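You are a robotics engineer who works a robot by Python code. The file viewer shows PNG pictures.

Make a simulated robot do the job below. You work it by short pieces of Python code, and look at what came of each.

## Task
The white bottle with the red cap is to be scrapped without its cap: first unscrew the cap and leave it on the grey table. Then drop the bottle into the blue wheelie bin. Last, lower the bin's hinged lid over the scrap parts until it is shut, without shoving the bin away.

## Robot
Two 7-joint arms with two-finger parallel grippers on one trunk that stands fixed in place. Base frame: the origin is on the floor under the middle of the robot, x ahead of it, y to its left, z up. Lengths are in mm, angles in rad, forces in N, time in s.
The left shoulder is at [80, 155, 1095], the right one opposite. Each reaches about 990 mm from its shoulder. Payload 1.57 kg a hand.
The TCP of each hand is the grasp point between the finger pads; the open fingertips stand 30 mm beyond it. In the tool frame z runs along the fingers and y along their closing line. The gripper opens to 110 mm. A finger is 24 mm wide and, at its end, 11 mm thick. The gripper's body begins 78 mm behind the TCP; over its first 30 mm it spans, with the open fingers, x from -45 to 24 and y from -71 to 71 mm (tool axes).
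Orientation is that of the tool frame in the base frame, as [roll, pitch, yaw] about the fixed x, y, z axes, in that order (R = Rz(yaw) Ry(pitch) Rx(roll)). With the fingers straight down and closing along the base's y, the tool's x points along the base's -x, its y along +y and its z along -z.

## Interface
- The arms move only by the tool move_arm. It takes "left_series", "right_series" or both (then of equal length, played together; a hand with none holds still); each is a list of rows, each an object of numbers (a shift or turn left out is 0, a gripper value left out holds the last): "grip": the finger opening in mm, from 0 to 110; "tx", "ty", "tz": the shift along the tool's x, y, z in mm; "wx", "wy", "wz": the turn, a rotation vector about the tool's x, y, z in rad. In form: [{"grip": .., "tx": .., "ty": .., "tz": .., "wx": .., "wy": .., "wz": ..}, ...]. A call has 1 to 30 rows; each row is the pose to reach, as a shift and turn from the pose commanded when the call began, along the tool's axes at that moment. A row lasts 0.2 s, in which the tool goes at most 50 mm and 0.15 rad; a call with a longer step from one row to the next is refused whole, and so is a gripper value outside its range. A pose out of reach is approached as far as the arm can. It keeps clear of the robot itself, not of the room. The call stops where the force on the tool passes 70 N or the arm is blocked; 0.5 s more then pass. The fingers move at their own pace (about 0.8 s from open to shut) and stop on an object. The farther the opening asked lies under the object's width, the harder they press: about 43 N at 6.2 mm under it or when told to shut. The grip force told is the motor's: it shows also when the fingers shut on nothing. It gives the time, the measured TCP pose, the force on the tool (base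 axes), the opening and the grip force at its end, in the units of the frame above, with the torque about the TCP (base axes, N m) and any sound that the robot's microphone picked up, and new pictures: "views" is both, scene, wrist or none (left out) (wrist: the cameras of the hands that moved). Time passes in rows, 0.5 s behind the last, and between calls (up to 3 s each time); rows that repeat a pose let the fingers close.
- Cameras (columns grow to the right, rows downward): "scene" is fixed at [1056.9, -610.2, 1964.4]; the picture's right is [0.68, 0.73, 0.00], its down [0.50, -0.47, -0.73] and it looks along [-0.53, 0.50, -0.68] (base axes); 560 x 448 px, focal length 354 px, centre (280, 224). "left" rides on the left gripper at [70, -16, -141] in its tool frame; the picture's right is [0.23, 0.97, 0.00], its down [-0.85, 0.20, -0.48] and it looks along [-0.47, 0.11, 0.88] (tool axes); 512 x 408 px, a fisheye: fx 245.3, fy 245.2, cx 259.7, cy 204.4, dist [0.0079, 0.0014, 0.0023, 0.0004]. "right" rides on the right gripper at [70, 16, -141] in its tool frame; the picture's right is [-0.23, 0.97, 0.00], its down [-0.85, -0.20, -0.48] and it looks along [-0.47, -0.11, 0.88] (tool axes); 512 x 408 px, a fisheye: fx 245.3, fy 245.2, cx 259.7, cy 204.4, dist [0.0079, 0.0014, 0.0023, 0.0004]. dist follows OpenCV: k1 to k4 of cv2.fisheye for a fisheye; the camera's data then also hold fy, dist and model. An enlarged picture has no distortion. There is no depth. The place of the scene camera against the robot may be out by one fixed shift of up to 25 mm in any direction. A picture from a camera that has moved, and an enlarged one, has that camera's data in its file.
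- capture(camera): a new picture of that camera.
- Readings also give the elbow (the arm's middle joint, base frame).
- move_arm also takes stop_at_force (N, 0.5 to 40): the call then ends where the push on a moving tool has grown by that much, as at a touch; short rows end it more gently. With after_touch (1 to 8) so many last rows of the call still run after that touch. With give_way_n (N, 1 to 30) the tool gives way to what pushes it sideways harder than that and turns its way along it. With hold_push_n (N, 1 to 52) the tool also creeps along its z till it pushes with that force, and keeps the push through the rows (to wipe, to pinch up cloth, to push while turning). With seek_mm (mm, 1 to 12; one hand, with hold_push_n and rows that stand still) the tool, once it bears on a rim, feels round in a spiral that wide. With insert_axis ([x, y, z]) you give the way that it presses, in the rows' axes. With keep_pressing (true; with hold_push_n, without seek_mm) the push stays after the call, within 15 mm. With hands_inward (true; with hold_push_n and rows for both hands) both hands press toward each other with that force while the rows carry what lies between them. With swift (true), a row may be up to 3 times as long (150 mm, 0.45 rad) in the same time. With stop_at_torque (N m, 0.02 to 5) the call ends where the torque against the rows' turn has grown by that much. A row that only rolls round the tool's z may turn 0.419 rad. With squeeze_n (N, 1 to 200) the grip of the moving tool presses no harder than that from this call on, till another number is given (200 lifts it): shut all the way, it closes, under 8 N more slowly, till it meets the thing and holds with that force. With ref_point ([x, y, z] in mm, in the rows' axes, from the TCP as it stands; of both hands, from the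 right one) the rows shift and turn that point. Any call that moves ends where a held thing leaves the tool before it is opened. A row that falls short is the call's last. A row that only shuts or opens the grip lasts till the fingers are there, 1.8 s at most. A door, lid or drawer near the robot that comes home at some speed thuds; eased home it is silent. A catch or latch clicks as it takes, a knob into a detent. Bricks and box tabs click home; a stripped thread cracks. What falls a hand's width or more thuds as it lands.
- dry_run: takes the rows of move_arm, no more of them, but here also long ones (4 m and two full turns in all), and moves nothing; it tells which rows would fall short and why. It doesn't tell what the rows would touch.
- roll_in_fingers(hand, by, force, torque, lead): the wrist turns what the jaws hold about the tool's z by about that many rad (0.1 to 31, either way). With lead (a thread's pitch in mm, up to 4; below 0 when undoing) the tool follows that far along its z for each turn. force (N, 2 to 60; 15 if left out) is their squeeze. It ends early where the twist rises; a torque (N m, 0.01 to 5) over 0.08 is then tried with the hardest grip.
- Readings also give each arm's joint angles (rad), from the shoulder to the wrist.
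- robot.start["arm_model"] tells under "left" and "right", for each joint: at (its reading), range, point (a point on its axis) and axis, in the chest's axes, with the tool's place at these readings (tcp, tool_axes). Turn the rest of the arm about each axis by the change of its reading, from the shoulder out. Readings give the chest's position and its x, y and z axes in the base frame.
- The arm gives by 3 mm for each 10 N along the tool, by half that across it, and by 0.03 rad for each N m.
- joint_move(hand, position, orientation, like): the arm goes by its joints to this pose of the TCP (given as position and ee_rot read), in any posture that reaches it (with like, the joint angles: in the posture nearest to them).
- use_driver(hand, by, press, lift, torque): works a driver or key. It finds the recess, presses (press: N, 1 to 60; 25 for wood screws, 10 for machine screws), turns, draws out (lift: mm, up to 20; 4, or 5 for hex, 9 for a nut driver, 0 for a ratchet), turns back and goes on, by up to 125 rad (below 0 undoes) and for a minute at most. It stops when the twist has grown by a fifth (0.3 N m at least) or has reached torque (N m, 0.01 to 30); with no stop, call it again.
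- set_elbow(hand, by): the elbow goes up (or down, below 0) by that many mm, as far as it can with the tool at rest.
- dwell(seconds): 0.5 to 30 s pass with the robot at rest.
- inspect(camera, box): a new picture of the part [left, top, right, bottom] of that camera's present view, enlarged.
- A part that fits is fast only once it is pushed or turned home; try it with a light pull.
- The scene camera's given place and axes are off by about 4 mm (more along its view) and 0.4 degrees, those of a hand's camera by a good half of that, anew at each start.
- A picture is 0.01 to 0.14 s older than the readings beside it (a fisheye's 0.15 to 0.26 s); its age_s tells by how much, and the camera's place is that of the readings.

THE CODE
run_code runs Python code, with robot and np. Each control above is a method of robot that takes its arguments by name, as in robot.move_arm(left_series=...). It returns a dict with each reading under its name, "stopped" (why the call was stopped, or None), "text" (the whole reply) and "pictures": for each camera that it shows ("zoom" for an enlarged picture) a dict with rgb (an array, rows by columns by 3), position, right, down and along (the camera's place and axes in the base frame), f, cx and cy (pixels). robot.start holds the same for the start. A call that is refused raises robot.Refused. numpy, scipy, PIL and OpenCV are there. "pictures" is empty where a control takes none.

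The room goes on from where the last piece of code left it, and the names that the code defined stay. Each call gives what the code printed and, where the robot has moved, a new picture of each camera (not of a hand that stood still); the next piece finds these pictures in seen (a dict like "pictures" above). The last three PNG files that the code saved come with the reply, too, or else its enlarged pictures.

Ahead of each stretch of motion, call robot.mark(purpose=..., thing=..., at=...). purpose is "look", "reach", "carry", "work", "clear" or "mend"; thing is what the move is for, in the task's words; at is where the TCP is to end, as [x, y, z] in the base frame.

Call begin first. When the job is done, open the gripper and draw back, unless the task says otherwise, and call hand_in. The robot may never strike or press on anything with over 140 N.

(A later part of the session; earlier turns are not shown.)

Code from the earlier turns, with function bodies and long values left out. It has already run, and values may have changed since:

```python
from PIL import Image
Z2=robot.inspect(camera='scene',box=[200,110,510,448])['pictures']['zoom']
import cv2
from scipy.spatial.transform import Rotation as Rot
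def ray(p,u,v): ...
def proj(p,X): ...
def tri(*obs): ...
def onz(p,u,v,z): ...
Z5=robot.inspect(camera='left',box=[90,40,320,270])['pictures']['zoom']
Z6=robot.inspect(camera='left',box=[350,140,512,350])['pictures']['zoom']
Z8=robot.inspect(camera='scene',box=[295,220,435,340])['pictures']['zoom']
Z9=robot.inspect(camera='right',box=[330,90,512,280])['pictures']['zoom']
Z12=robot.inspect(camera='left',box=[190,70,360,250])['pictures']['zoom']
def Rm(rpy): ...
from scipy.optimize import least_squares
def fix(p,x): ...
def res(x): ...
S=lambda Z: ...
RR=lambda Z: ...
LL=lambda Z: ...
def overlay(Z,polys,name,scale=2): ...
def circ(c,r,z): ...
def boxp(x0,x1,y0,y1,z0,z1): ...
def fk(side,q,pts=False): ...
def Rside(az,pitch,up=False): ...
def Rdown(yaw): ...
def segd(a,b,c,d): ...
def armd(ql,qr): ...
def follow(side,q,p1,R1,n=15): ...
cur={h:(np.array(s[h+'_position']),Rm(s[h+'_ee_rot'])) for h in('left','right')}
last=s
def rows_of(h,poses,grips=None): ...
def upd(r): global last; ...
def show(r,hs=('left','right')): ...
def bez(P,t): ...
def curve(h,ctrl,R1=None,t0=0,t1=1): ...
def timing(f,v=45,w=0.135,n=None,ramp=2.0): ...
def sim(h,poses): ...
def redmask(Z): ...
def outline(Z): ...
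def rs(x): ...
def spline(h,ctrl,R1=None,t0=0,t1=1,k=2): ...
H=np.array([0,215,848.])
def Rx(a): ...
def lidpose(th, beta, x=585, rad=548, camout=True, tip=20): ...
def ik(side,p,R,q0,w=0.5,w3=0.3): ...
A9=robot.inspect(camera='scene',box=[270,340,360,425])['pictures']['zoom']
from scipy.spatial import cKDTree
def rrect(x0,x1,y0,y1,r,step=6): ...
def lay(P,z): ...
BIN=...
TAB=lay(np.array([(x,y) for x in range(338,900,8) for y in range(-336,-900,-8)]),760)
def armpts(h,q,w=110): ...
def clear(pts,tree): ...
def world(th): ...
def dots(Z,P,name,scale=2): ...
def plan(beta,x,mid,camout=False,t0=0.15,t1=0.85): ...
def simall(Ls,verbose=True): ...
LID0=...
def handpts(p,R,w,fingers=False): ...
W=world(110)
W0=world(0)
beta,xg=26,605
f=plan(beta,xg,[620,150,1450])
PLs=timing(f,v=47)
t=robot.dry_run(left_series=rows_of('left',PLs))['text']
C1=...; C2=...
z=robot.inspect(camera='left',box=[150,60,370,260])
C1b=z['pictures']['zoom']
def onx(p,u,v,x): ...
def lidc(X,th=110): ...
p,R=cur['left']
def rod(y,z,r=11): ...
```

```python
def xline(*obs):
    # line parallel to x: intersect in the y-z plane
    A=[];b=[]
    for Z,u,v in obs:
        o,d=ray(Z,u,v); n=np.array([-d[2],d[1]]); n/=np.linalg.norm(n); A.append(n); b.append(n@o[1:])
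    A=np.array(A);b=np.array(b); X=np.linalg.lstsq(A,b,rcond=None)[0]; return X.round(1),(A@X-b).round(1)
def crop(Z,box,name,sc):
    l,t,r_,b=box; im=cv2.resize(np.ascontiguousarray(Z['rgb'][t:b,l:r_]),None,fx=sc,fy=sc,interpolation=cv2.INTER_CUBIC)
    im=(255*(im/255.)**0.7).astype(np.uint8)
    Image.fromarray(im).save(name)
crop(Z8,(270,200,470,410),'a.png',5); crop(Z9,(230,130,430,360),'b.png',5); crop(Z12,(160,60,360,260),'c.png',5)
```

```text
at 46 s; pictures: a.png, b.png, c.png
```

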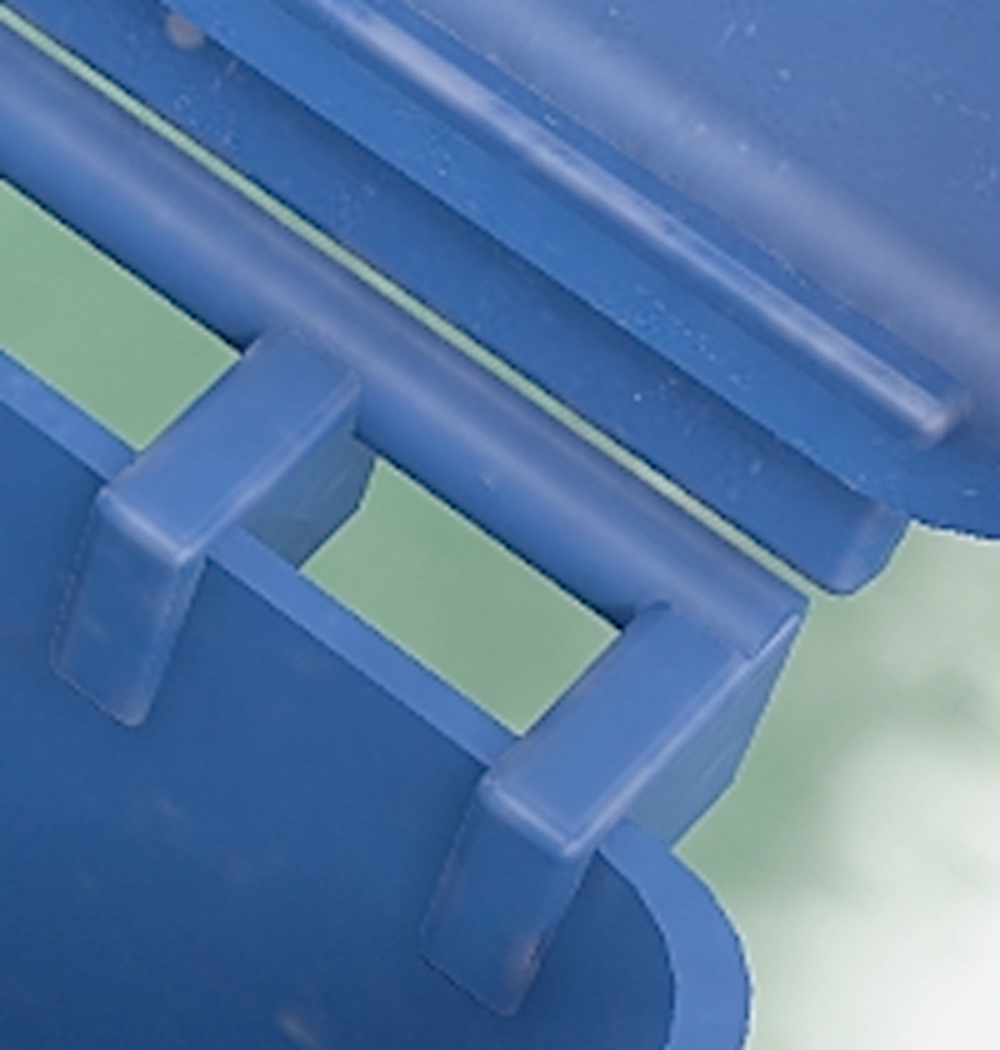

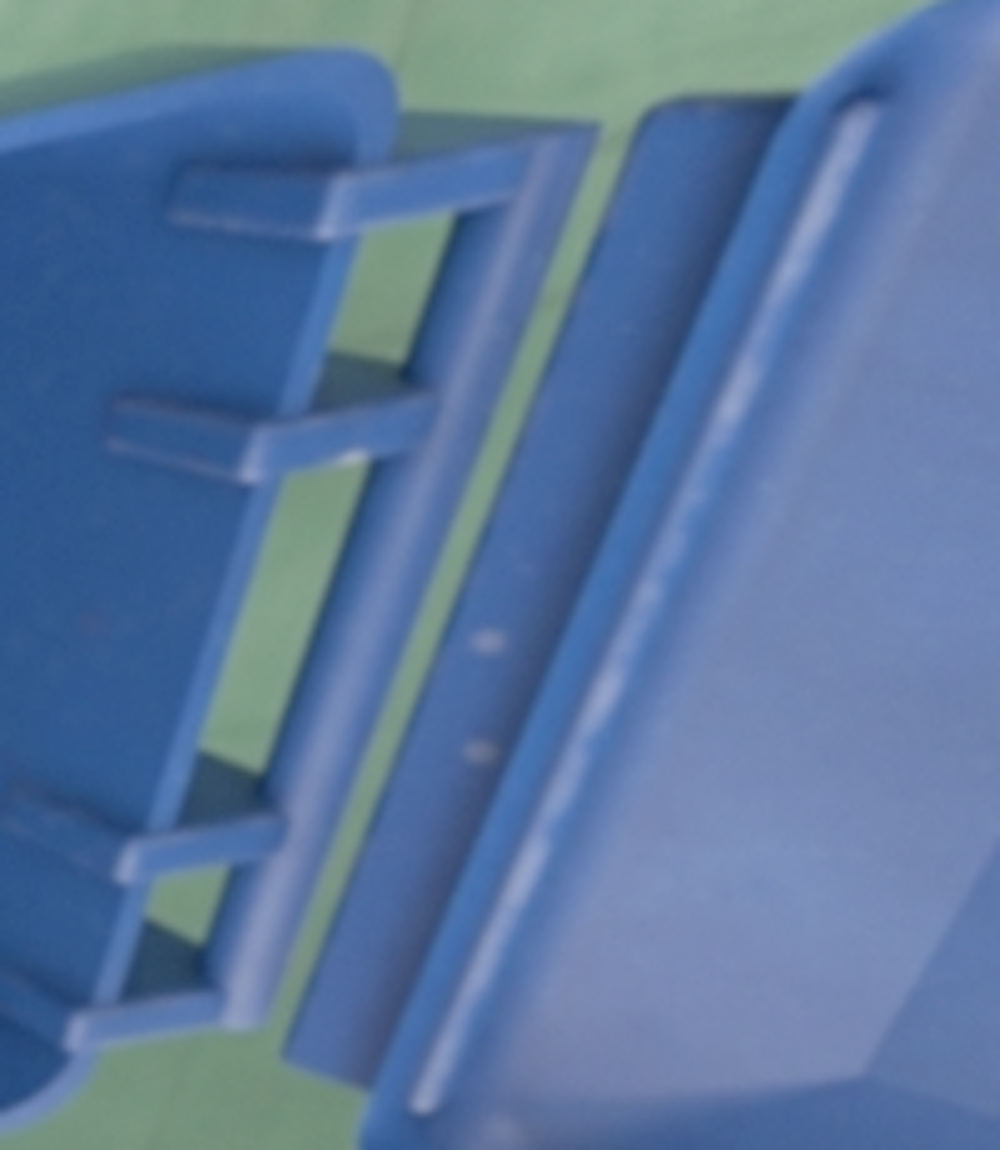

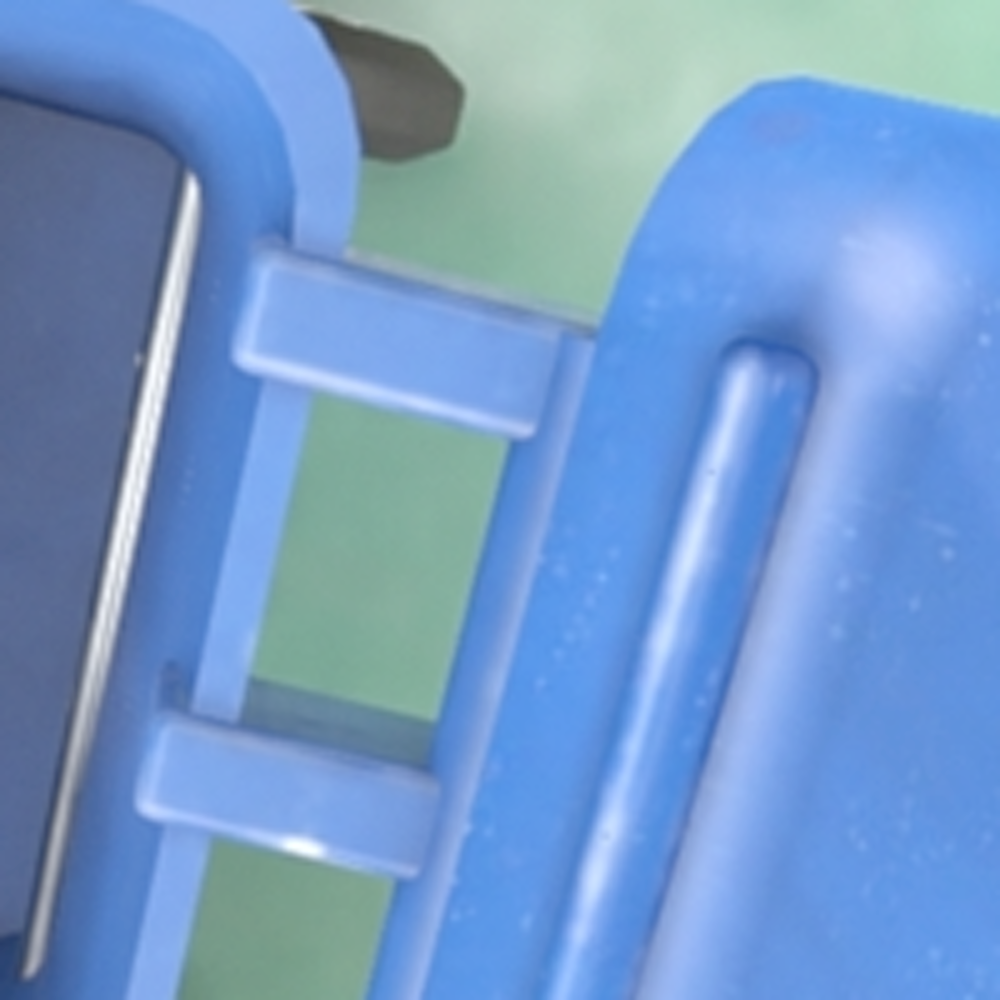

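```python
a_=lambda u,v:(S(Z8),270+(u+.5)/5-.5,200+(v+.5)/5-.5)
b_=lambda u,v:(RR(Z9),230+(u+.5)/5-.5,130+(v+.5)/5-.5)
c_=lambda u,v:(LL(Z12),160+(u+.5)/5-.5,60+(v+.5)/5-.5)
A=[];b=[]
for ob,sg in ((a_(500,546),1),(a_(550,418),-1),(b_(312,615),1),(b_(425,600),-1),(c_(470,600),1)):
    o,d=ray(*ob); n=np.array([-d[2],d[1]]); n/=np.linalg.norm(n); A.append([*n,-sg]); b.append(n@o[1:])
X=np.linalg.lstsq(np.array(A),np.array(b),rcond=None)[0]; print('rod',X,np.array(A)@X-b)
print('rim rear outer',xline(a_(400,643),b_(240,620),c_(278,550)))
print('lid rear skirt edge',xline(a_(520,252),b_(583,600),c_(528,600)))
print('bar',xline(a_(640,212),b_(655,600),c_(680,640)))
print('plate rear',xline(a_(550,400),b_(456,600)))
print('rim front outer',xline((S(A9),100,310),(LL(Z5),96,250)))
print('front skirt edge',onx(C1,241,135,562), xline((C1,241,135),(S(C2),380,296)))
```

```text
rod [218.95  836.972  13.396] [ 0.857  1.1   -0.298 -1.161 -0.62 ]
rim rear outer (array([165.2, 842.5]), array([ 0.7, -0.5, -0.2]))
lid rear skirt edge (array([208.1, 910.7]), array([ 1. , -0.7, -0.3]))
bar (array([237.4, 906.5]), array([ 1.8, -1.3, -0.6]))
plate rear (array([210.8, 872.7]), array([0., 0.]))
rim front outer (array([-316. ,  813.7]), array([-0., -0.]))
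front skirt edge [ 562.     372.727 1352.329] (array([ 373.1, 1353.3]), array([-0.,  0.]))
at 46 s; pictures: none, as the robot has not moved
```

```python
H=np.array([0,218,851.])
def lp(th,beta=26,x=605,rad=542.5,n=-2.5):
    b=np.radians(beta); z=np.array([np.cos(b),np.sin(b),0]); y=np.array([0,0,1.])
    R=np.c_[np.cross(y,z),y,z]; p=np.array([x,-rad,n])-z*30
    return H+Rx(-th)@p,Rx(-th)@R
G=lp(110.5)
PLs=timing(curve('left',[G[0]],G[1]),v=18)
print(G[0],len(PLs))
t=robot.dry_run(left_series=rows_of('left',[G]+[lp(th) for th in np.arange(105,-1,-5)]+[lp(-2)]))['text']; print(t)
if t=='every row is in reach':
    robot.mark(purpose='reach',thing="bin's hinged lid",at=[float(v) for v in G[0]])
    r=robot.move_arm(left_series=rows_of('left',PLs+[G],[30]*len(PLs)+[16]),squeeze_n=200); upd(r); show(r,['left'])
    C3=robot.inspect(camera='left',box=[190,110,330,250])['pictures']['zoom']
    C4=robot.inspect(camera='scene',box=[340,85,460,185])['pictures']['zoom']
```

```text
[ 578.036  410.251 1372.338] 6
every row is in reach
stopped None clock 47.9
left {'position': [578.5, 410.7, 1369.9], 'ee_rot': [-2.434, 1.005, -2.518], 'contact_force': [-0.5, 0.0, 0.1], 'moment': [0.02, 0.0, -0.01], 'gripper_width': 15.4, 'grip_force': 0.0, 'joint angles': [-1.367, -0.902, -0.962, 1.682, -1.004, 0.848, 0.459], 'elbow': [49.9, 489.1, 1303.2]}
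{"left joints allow a turn about the tool's z of": [3.491, -3.84]}
at 48 s; pictures: scene, left, 105_zoom.png, 106_zoom.png
```

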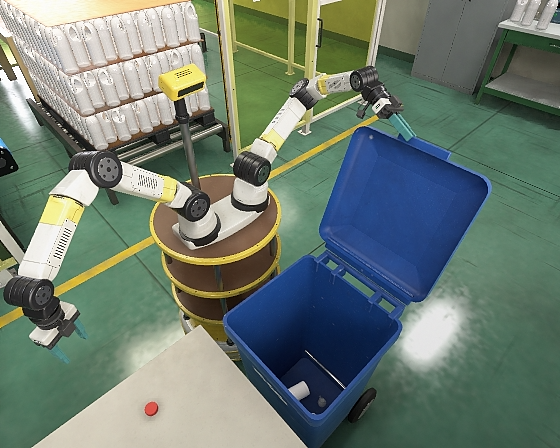

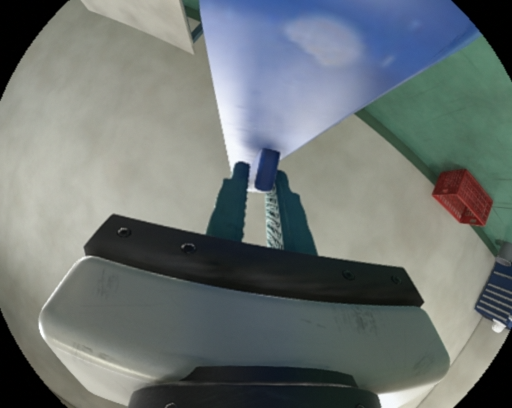

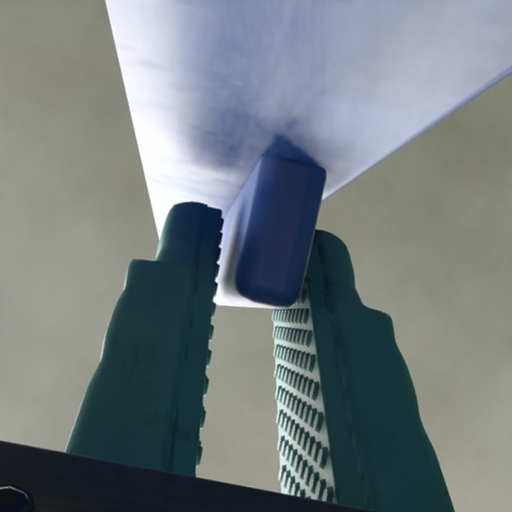

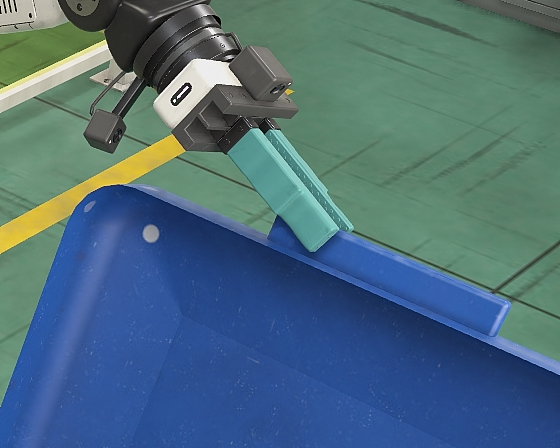

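```python
def tabinfo(Z,root,tip):
    p,R=cur['left']; a=onx(Z,*root,562); b=onx(Z,*tip,562)
    cpt=p+R@[12,0,30]; u=np.cross([1,0,0],R[:,1]); u/=np.linalg.norm(u)
    print('root',a.round(1),'tip',b.round(1),'gap',round((cpt-a)@u,1),'overlap',round((b-cpt)@u,1),'n',round(((a+b)/2-p)@R[:,1],1))
    return (a+b)/2
T0=tabinfo(C3,(296,160),(267,302))
def arc(a,b,v=40,**k):
    p0,R0=cur['left']; off=p0-lp(a,**k)[0]
    def f(t):
        p,R=lp(a+(b-a)*t,**k); return p+off*(1-t)**2,R
    return timing(f,v=v,ramp=2.5)
PLs=arc(110.5,72,v=35)
robot.mark(purpose='work',thing="bin's hinged lid",at=[float(v) for v in lp(0)[0]])
r=robot.move_arm(left_series=rows_of('left',PLs)); upd(r); show(r,['left']); print(PLs[-1][0])
C3=robot.inspect(camera='left',box=[190,110,330,250])['pictures']['zoom']
```

```text
root [ 562.   401.4 1342.5] tip [ 562.   410.1 1365.6] gap 5.1 overlap 19.6 n 0.9
stopped None clock 51.2
left {'position': [580.0, 44.1, 1379.6], 'ee_rot': [2.505, 1.026, 2.578], 'contact_force': [-0.1, -0.9, 0.2], 'moment': [0.03, 0.05, -0.01], 'gripper_width': 15.7, 'grip_force': 0.5, 'joint angles': [-1.255, -0.129, -0.557, 1.888, -1.295, 0.908, 1.009], 'elbow': [91.5, 240.2, 1477.9]}
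{"left joints allow a turn about the tool's z of": [4.014, -1.92]}
[ 578.036   43.917 1378.683]
at 51 s; pictures: scene, left, 109_zoom.png
```

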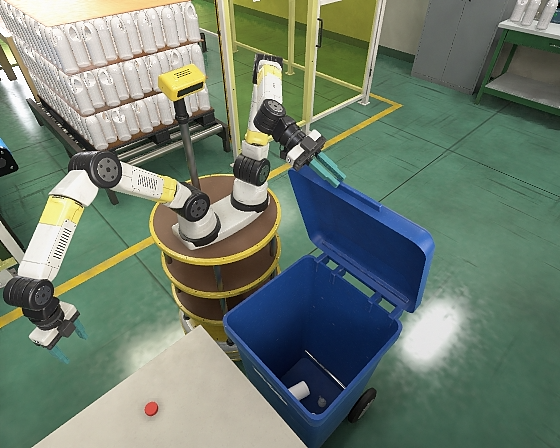

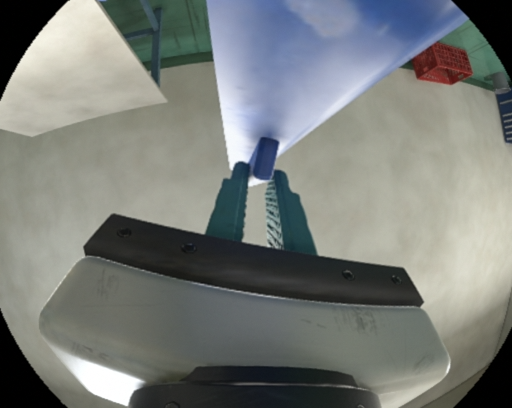

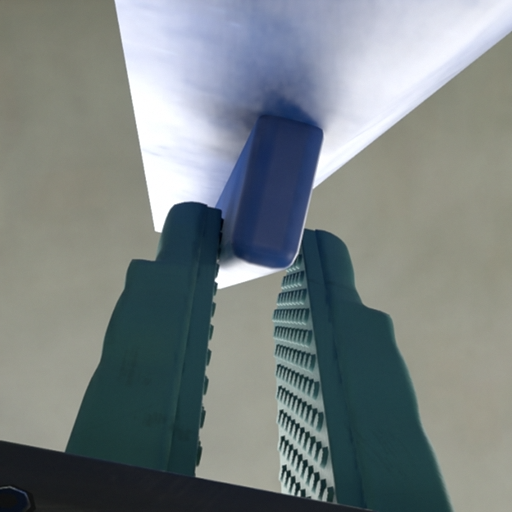

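```python
T1=tabinfo(C3,(291,121),(262,265))
for T in (T0,T1): d=T-H; print(np.hypot(d[1],d[2]),np.degrees(np.arctan2(d[2],-d[1])))
print(Rot.from_matrix(PLs[-1][1].T@cur['left'][1]).as_rotvec())
C5=robot.inspect(camera='left',box=[190,110,330,250])['pictures']['zoom']; print(C3['position'],C5['position'],C3['along'],C5['along'])
C6=robot.inspect(camera='scene',box=[280,130,400,230])['pictures']['zoom']
C7=robot.inspect(camera='scene',box=[295,220,435,340])['pictures']['zoom']
```

```text
root [ 562.    51.2 1344.8] tip [ 562.    43.7 1368.4] gap 11.3 overlap 13.4 n -3.9
536.9514729197865 110.4694778921583
533.5945542556904 71.36146177206939
[ 0.    -0.    -0.001]
[ 421.7   27.5 1373.1] [ 421.7   27.5 1373.1] [0.993 0.095 0.065] [0.993 0.095 0.065]
at 51 s; pictures: 111_zoom.png, 112_zoom.png, 113_zoom.png
```

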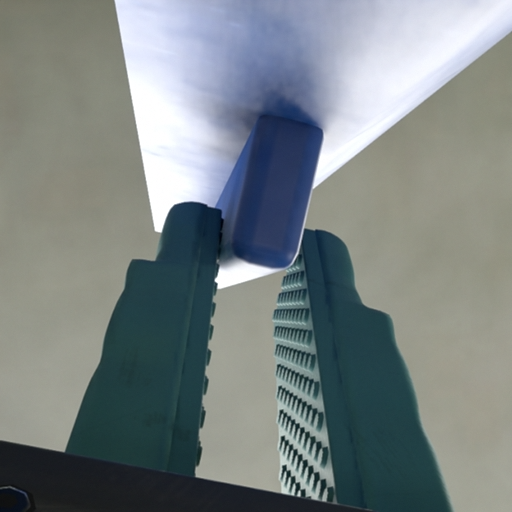

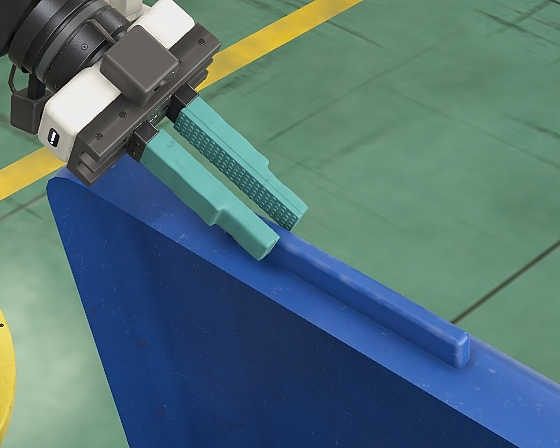

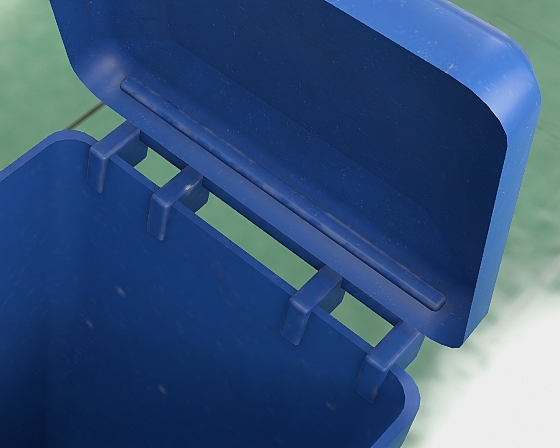

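```python
def centre(a,b,ang):
    R=Rx(ang)[1:,1:]; return np.linalg.solve(np.eye(2)-R,b[1:]-R@a[1:]).round(1)
for (u0,u1,x) in (((146,70),(127,85),454.4),((458,283),(439,302),843)):
    a=onx(S(Z8),*u0,x); b=onx(S(C7),*u1,x); print(a,b,centre(a,b,39.1))
print(centre(T0,T1,39.1),centre(T0,T1,38.5),centre(T0,T1,39.7))
print('tab far tip',onx(S(C2),505,302,735),onx(S(C6),459,345,735))
crop(Z8,(400,230,520,340),'a.png',6); crop(C7,(400,250,520,360),'b.png',6)
q=np.array(last['left_joint angles'])
for th in list(range(70,-1,-5)):
    q,e=ik('left',*lp(th),q,w3=0.1); print(th,q.round(2),round(e,1),clear([t for t in armpts('left',q,16) if t[2]!='cam'],world(th)),round(armd(q,last['right_joint angles'])))
print(robot.dry_run(left_series=rows_of('left',[lp(th) for th in np.arange(69,-4,-3)]))['text'])
```

```text
[454.4   239.406 901.213] [454.4   208.03  899.955] [225.5 856.4]
[843.    236.078 905.604] [843.    201.53  909.336] [213.6 858.8]
[223.  850.8] [223.  842.3] [223.1 859.1]
tab far tip [ 735.     403.269 1367.945] [ 735.      41.118 1364.503]
70 [-1.25 -0.08 -0.54  1.88 -1.3   0.92  1.03] 0.0 (38, 'body') 262
65 [-1.27  0.03 -0.5   1.87 -1.32  0.96  1.07] 0.0 (38, 'body') 262
60 [-1.28  0.15 -0.48  1.84 -1.33  1.    1.1 ] 0.0 (38, 'body') 262
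55 [-1.29  0.27 -0.45  1.81 -1.34  1.04  1.12] 0.0 (38, 'body') 262
50 [-1.3   0.39 -0.42  1.77 -1.34  1.07  1.13] 0.0 (38, 'body') 262
45 [-1.3   0.51 -0.4   1.72 -1.33  1.11  1.13] 0.0 (38, 'body') 254
40 [-1.3   0.64 -0.38  1.66 -1.33  1.15  1.13] 0.0 (38, 'body') 226
35 [-1.3   0.76 -0.36  1.59 -1.32  1.19  1.12] 0.0 (38, 'body') 201
30 [-1.3   0.89 -0.34  1.52 -1.32  1.22  1.09] 0.0 (38, 'body') 178
25 [-1.29  1.01 -0.33  1.43 -1.31  1.26  1.07] 0.0 (38, 'body') 158
20 [-1.29  1.14 -0.31  1.34 -1.31  1.31  1.03] 0.0 (38, 'body') 140
15 [-1.28  1.27 -0.3   1.24 -1.31  1.35  0.98] 0.0 (38, 'body') 127
10 [-1.27  1.41 -0.29  1.13 -1.32  1.39  0.93] 0.0 (38, 'body') 116
5 [-1.25  1.54 -0.29  1.   -1.32  1.43  0.87] 0.0 (38, 'body') 109
0 [-1.23  1.69 -0.29  0.85 -1.33  1.48  0.79] 0.0 (31, 'body') 108
every row is in reach
at 51 s; pictures: scene, a.png, b.png
```

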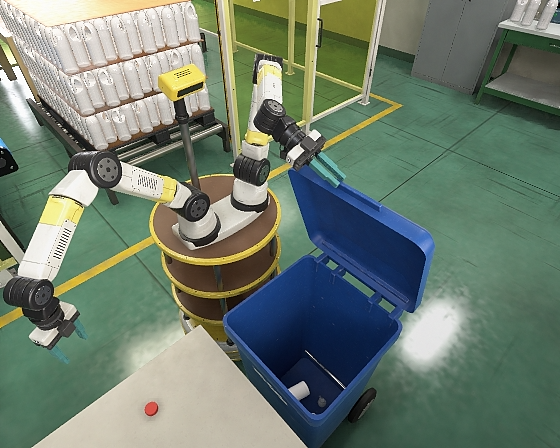

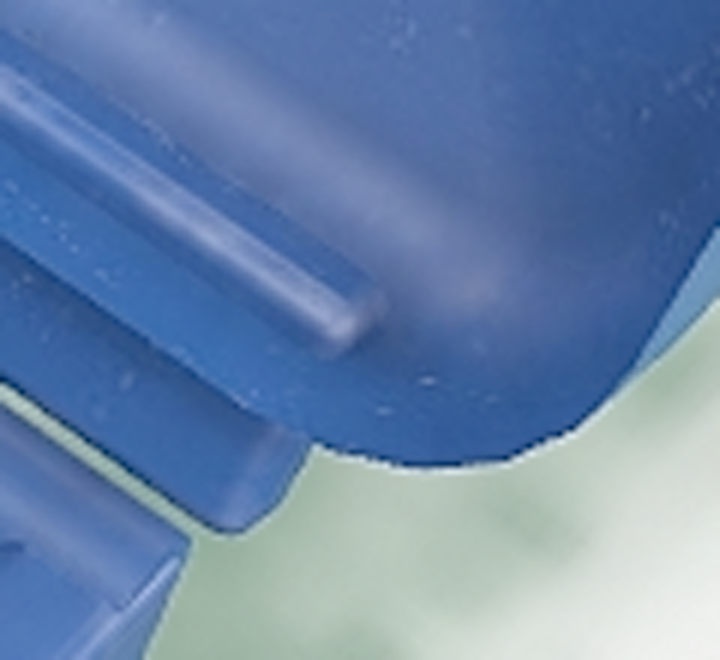

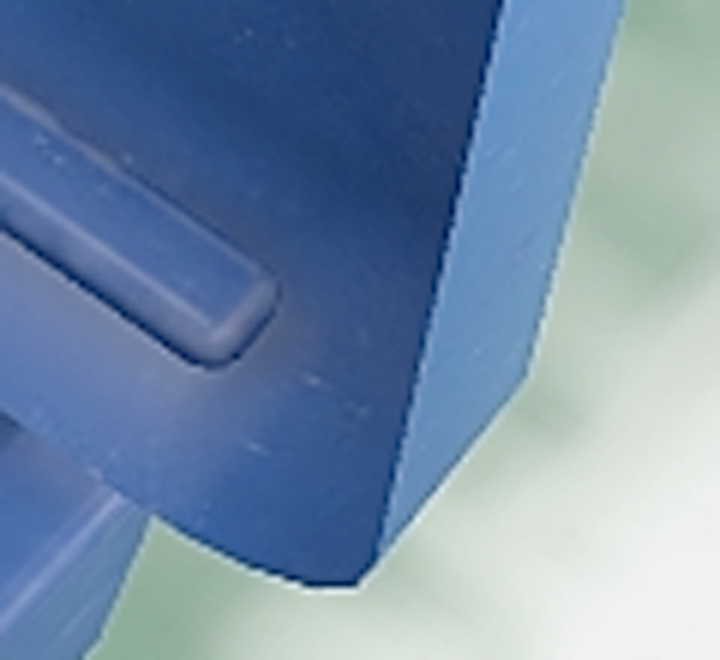

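```python
H=np.array([0,219,854.]); K=dict(rad=536.5)
PLs=arc(71.8,18,v=38,**K)
t=robot.dry_run(left_series=rows_of('left',PLs+[lp(th,**K) for th in (14,10,6,3,0,-2)]))['text']; print(t)
if t=='every row is in reach':
    r=robot.move_arm(left_series=rows_of('left',PLs)); upd(r); show(r,['left']); print(PLs[-1][0])
    C3=robot.inspect(camera='left',box=[190,110,330,250])['pictures']['zoom']
    C8=robot.inspect(camera='scene',box=[150,240,340,420])['pictures']['zoom']
```

```text
every row is in reach
stopped None clock 55.0
left {'position': [578.7, -306.4, 1019.2], 'ee_rot': [1.712, 0.281, 2.046], 'contact_force': [-0.2, -2.8, -3.6], 'moment': [-0.09, 0.05, -0.07], 'gripper_width': 16.0, 'grip_force': 2.1, 'joint angles': [-1.339, 1.19, -0.401, 1.354, -1.253, 1.258, 1.028], 'elbow': [180.9, -183.7, 1264.4]}
{"left joints allow a turn about the tool's z of": [4.014, -0.698]}
[ 578.036 -304.522 1021.474]
at 55 s; pictures: scene, left, 118_zoom.png, 119_zoom.png
```

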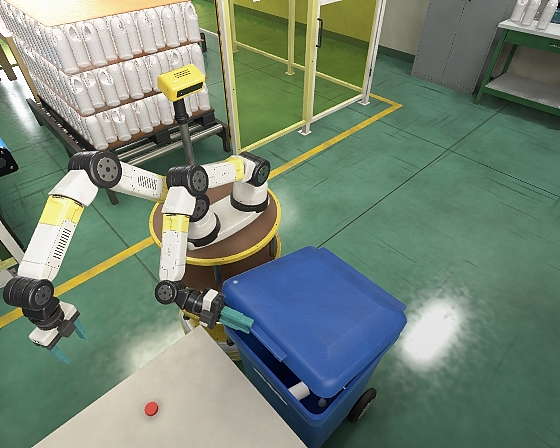

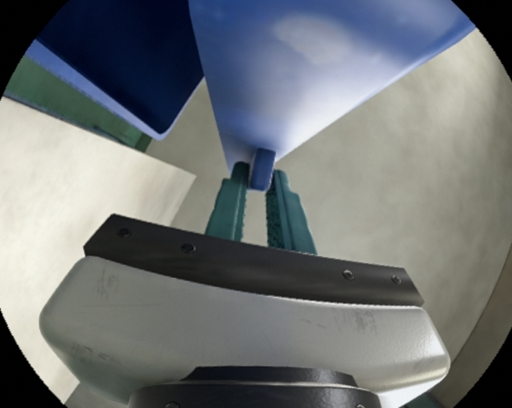

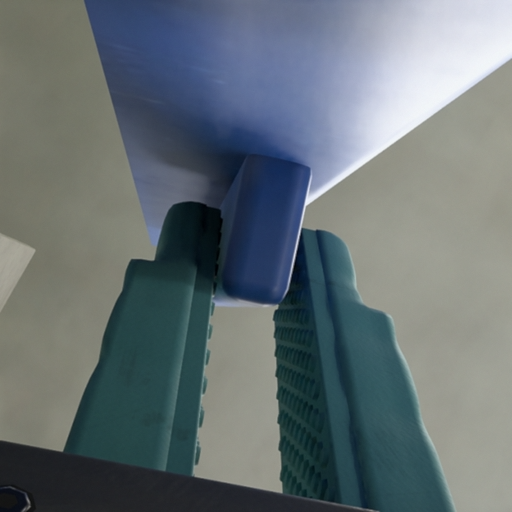

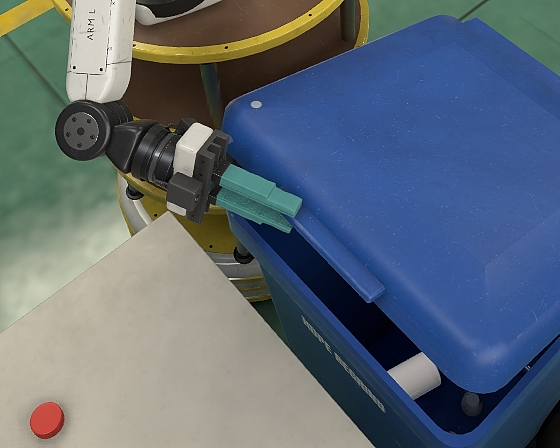

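```python
T2=tabinfo(C3,(279,159),(251,301))
so=least_squares(lambda x:[np.hypot(T[1]-x[0],T[2]-x[1])-x[2] for T in(T0,T1,T2)],[219,854,531]); print(so.x,'closed tab centre y',so.x[0]-so.x[2])
K=dict(rad=541.5)
PLs=arc(17.7,2.5,v=28,**K)
t=robot.dry_run(left_series=rows_of('left',PLs+[lp(th,**K) for th in (1,0,-1,-2)]))['text']; print(t)
if t=='every row is in reach':
    r=robot.move_arm(left_series=rows_of('left',PLs)); upd(r); show(r,['left']); print(PLs[-1][0])
    C3=robot.inspect(camera='left',box=[130,20,370,260])['pictures']['zoom']
    C8=robot.inspect(camera='scene',box=[150,270,340,448])['pictures']['zoom']
```

```text
root [ 562.  -278.4 1006.5] tip [ 562.  -301.8 1014.3] gap 6.6 overlap 18.0 n -3.4
[222.992 847.803 538.233] closed tab centre y -315.2405665721666
every row is in reach
stopped None clock 57.4
left {'position': [577.5, -334.4, 876.3], 'ee_rot': [1.592, 0.041, 2.025], 'contact_force': [0.6, -3.1, -4.2], 'moment': [-0.12, 0.07, -0.02], 'gripper_width': 16.1, 'grip_force': 2.1, 'joint angles': [-1.164, 1.566, -0.113, 0.991, -1.499, 1.543, 0.881], 'elbow': [238.3, -209.0, 1115.2]}
{"left joints allow a turn about the tool's z of": [3.84, -0.175]}
[ 578.036 -335.232  875.696]
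at 57 s; pictures: scene, left, 123_zoom.png, 124_zoom.png
```

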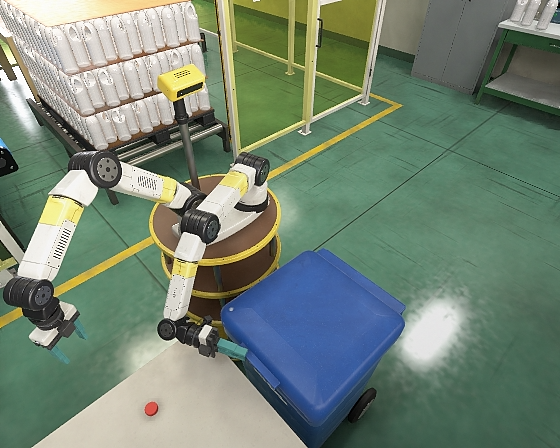

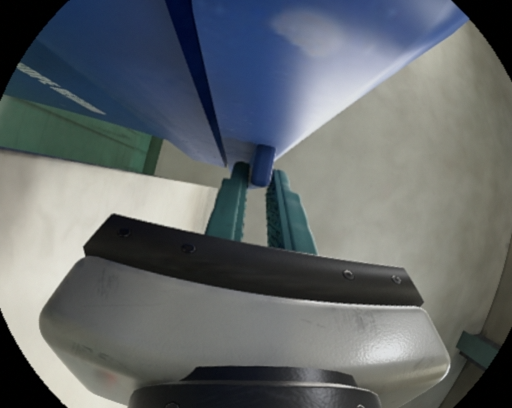

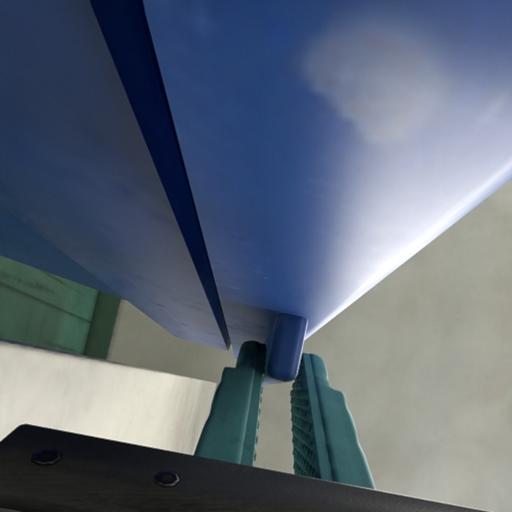

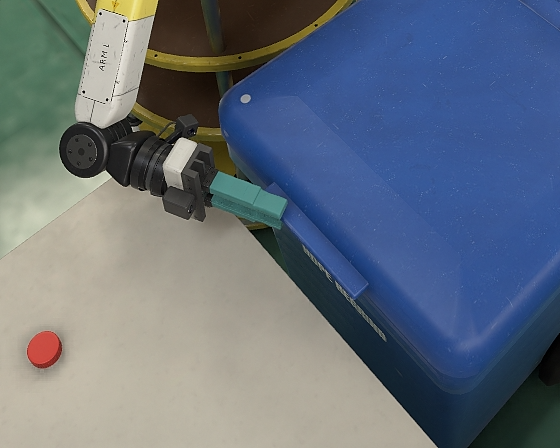

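```python
p0=cur['left'][0]; off=p0-lp(2.5,**K)[0]
PLs=[(lp(th,**K)[0]+off,lp(th,**K)[1]) for th in np.arange(2.2,-1.6,-0.3)]
r=robot.move_arm(left_series=rows_of('left',PLs),stop_at_force=3.5); upd(r); show(r,['left'])
C3=robot.inspect(camera='left',box=[130,20,370,260])['pictures']['zoom']
C9=robot.inspect(camera='left',box=[190,110,330,250])['pictures']['zoom']
C8=robot.inspect(camera='scene',box=[200,270,420,448])['pictures']['zoom']
```

```text
stopped stopped in row 13 (left hand): the force on the tool changed by as much as was asked; the commanded pose now lies on the row's line, as far along as the tool got clock 60.7
left {'position': [578.8, -334.6, 843.2], 'ee_rot': [1.56, -0.016, 2.025], 'contact_force': [0.7, 0.5, 0.5], 'moment': [-0.01, 0.05, 0.01], 'gripper_width': 16.0, 'grip_force': 0.3, 'joint angles': [-1.145, 1.67, -0.098, 0.881, -1.534, 1.576, 0.822], 'elbow': [242.3, -205.1, 1074.5]}
{"left joints allow a turn about the tool's z of": [3.665, -1.571], 'stopped in row 13 (left hand)': "the force on the tool changed by as much as was asked; the commanded pose now lies on the row's line, as far along as the tool got"}
at 61 s; pictures: scene, left, 127_zoom.png, 128_zoom.png, 129_zoom.png
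```

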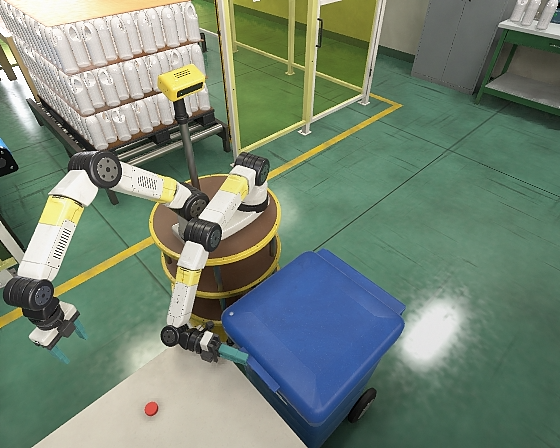

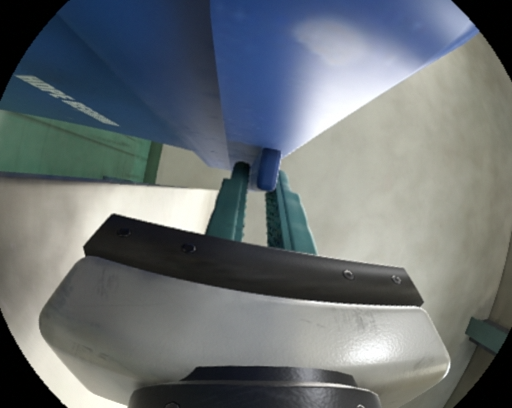

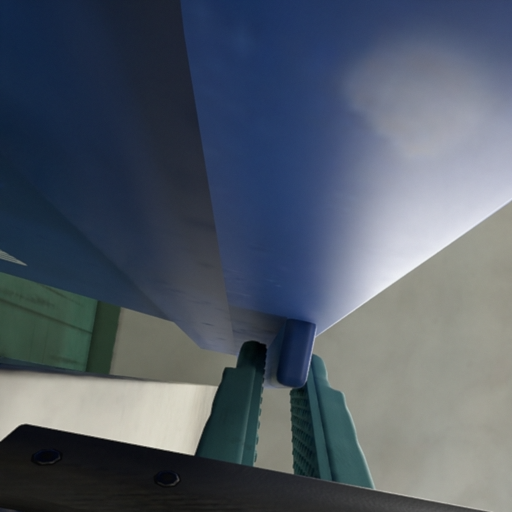

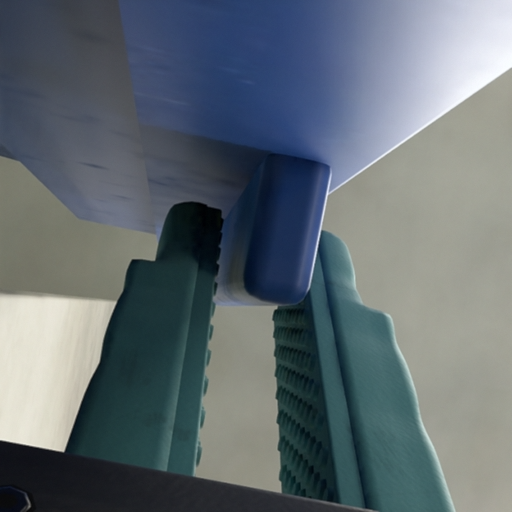

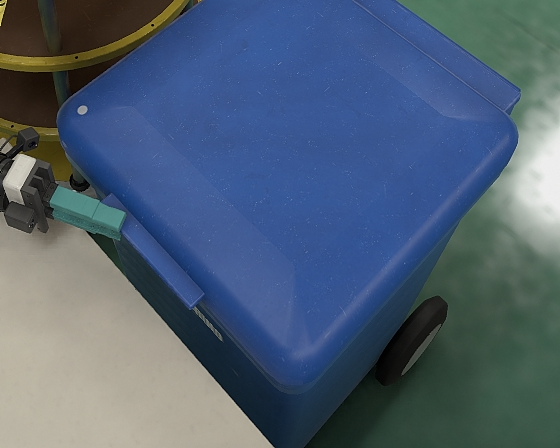

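```python
p,R=cur['left']
end=np.array([540,-170,1200.])
f=spline('left',[p+[-35,-14,0],p+[-62,-24,0],p+[-60,-22,180],end],Rx(-30)@R,0.3,1)
PLs=timing(f,v=40,ramp=3)
TABP=np.array([(x,y,z) for x in range(560,737,3) for y in range(-328,-302,3) for z in(839,845,851)],float)
Wc=cKDTree(np.r_[BIN,np.array([0,226,843.])+LID0,TAB,TABP])
gr=[36]*4+[110]*(len(PLs)-4)
for P,g in zip(PLs,gr): print(P[0].round(),g,clear(handpts(*P,g,True),Wc))
gr=[36 if P[0][2]<930 else 110 for P in PLs]
t=robot.dry_run(left_series=rows_of('left',PLs))['text']; print(t,gr)
if t=='every row is in reach':
    robot.mark(purpose='clear',thing="bin's hinged lid",at=[float(v) for v in end])
    r=robot.move_arm(left_series=rows_of('left',[cur['left']]+PLs,[36]+gr)); upd(r); show(r,['left'])
    C8=robot.inspect(camera='scene',box=[200,110,510,448])['pictures']['zoom']
    C9=robot.inspect(camera='scene',box=[110,370,200,445])['pictures']['zoom']
    Image.fromarray(np.hstack([Z2['rgb'][200:,90:400],C8['rgb'][200:,90:400]])).resize((1240,496)).save('a.png'); overlay(C9,[],'b.png',1)
```

```text
[ 573. -337.  843.] 36 (11, 'finger')
[ 554. -344.  843.] 36 (11, 'finger')
[ 525. -356.  848.] 36 (16, 'finger')
[ 519. -358.  887.] 36 (22, 'finger')
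[ 518. -358.  927.] 110 (23, 'finger')
[ 519. -352.  966.] 110 (41, 'finger')
[ 521. -336. 1003.] 110 (62, 'finger')
[ 523. -316. 1037.] 110 (77, 'finger')
[ 526. -292. 1069.] 110 (90, 'finger')
[ 529. -267. 1100.] 110 (107, 'finger')
[ 532. -240. 1130.] 110 (132, 'finger')
[ 535. -213. 1158.] 110 (161, 'finger')
[ 538. -189. 1182.] 110 (184, 'finger')
[ 539. -175. 1195.] 110 (198, 'finger')
[ 540. -170. 1200.] 110 (203, 'finger')
every row is in reach [36, 36, 36, 36, 36, 110, 110, 110, 110, 110, 110, 110, 110, 110, 110]
stopped None clock 65.3
left {'position': [541.2, -169.1, 1200.0], 'ee_rot': [1.805, 0.444, 2.075], 'contact_force': [-0.2, -0.1, -0.7], 'moment': [-0.02, 0.01, -0.01], 'gripper_width': 109.9, 'grip_force': 0.0, 'joint angles': [-0.918, 0.539, 0.194, 1.862, -1.581, 1.499, 1.126], 'elbow': [216.8, 16.2, 1436.4]}
{"left joints allow a turn about the tool's z of": [4.014, -1.745]}
at 65 s; pictures: scene, left, a.png, b.png
```

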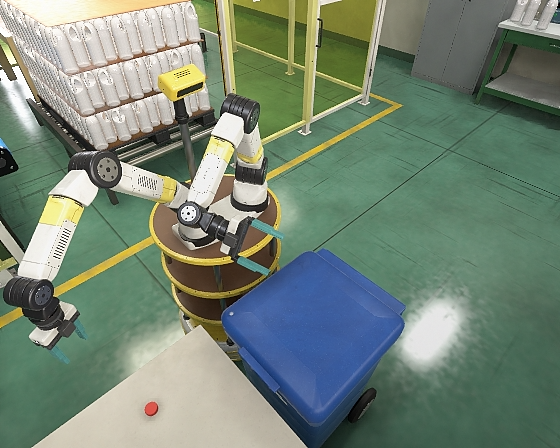

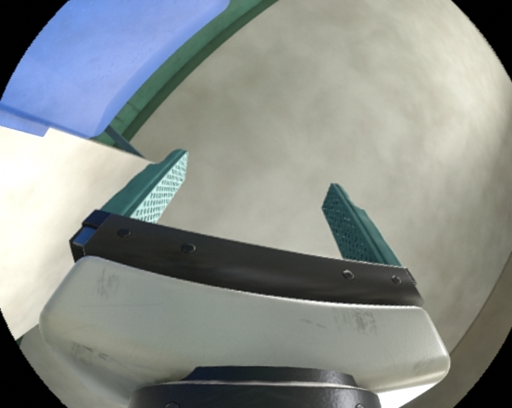

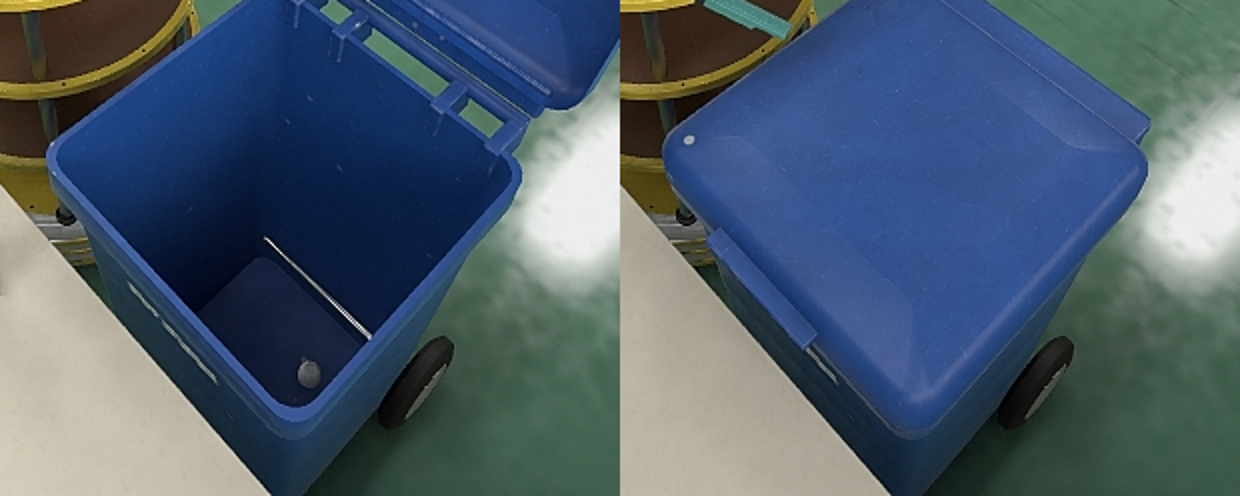

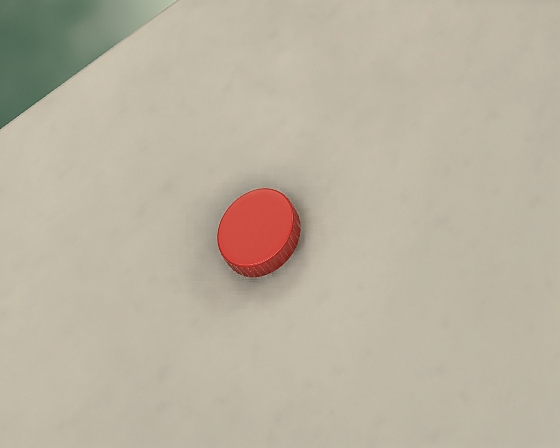

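Request:
hand_in()

```text
Handed in.
```

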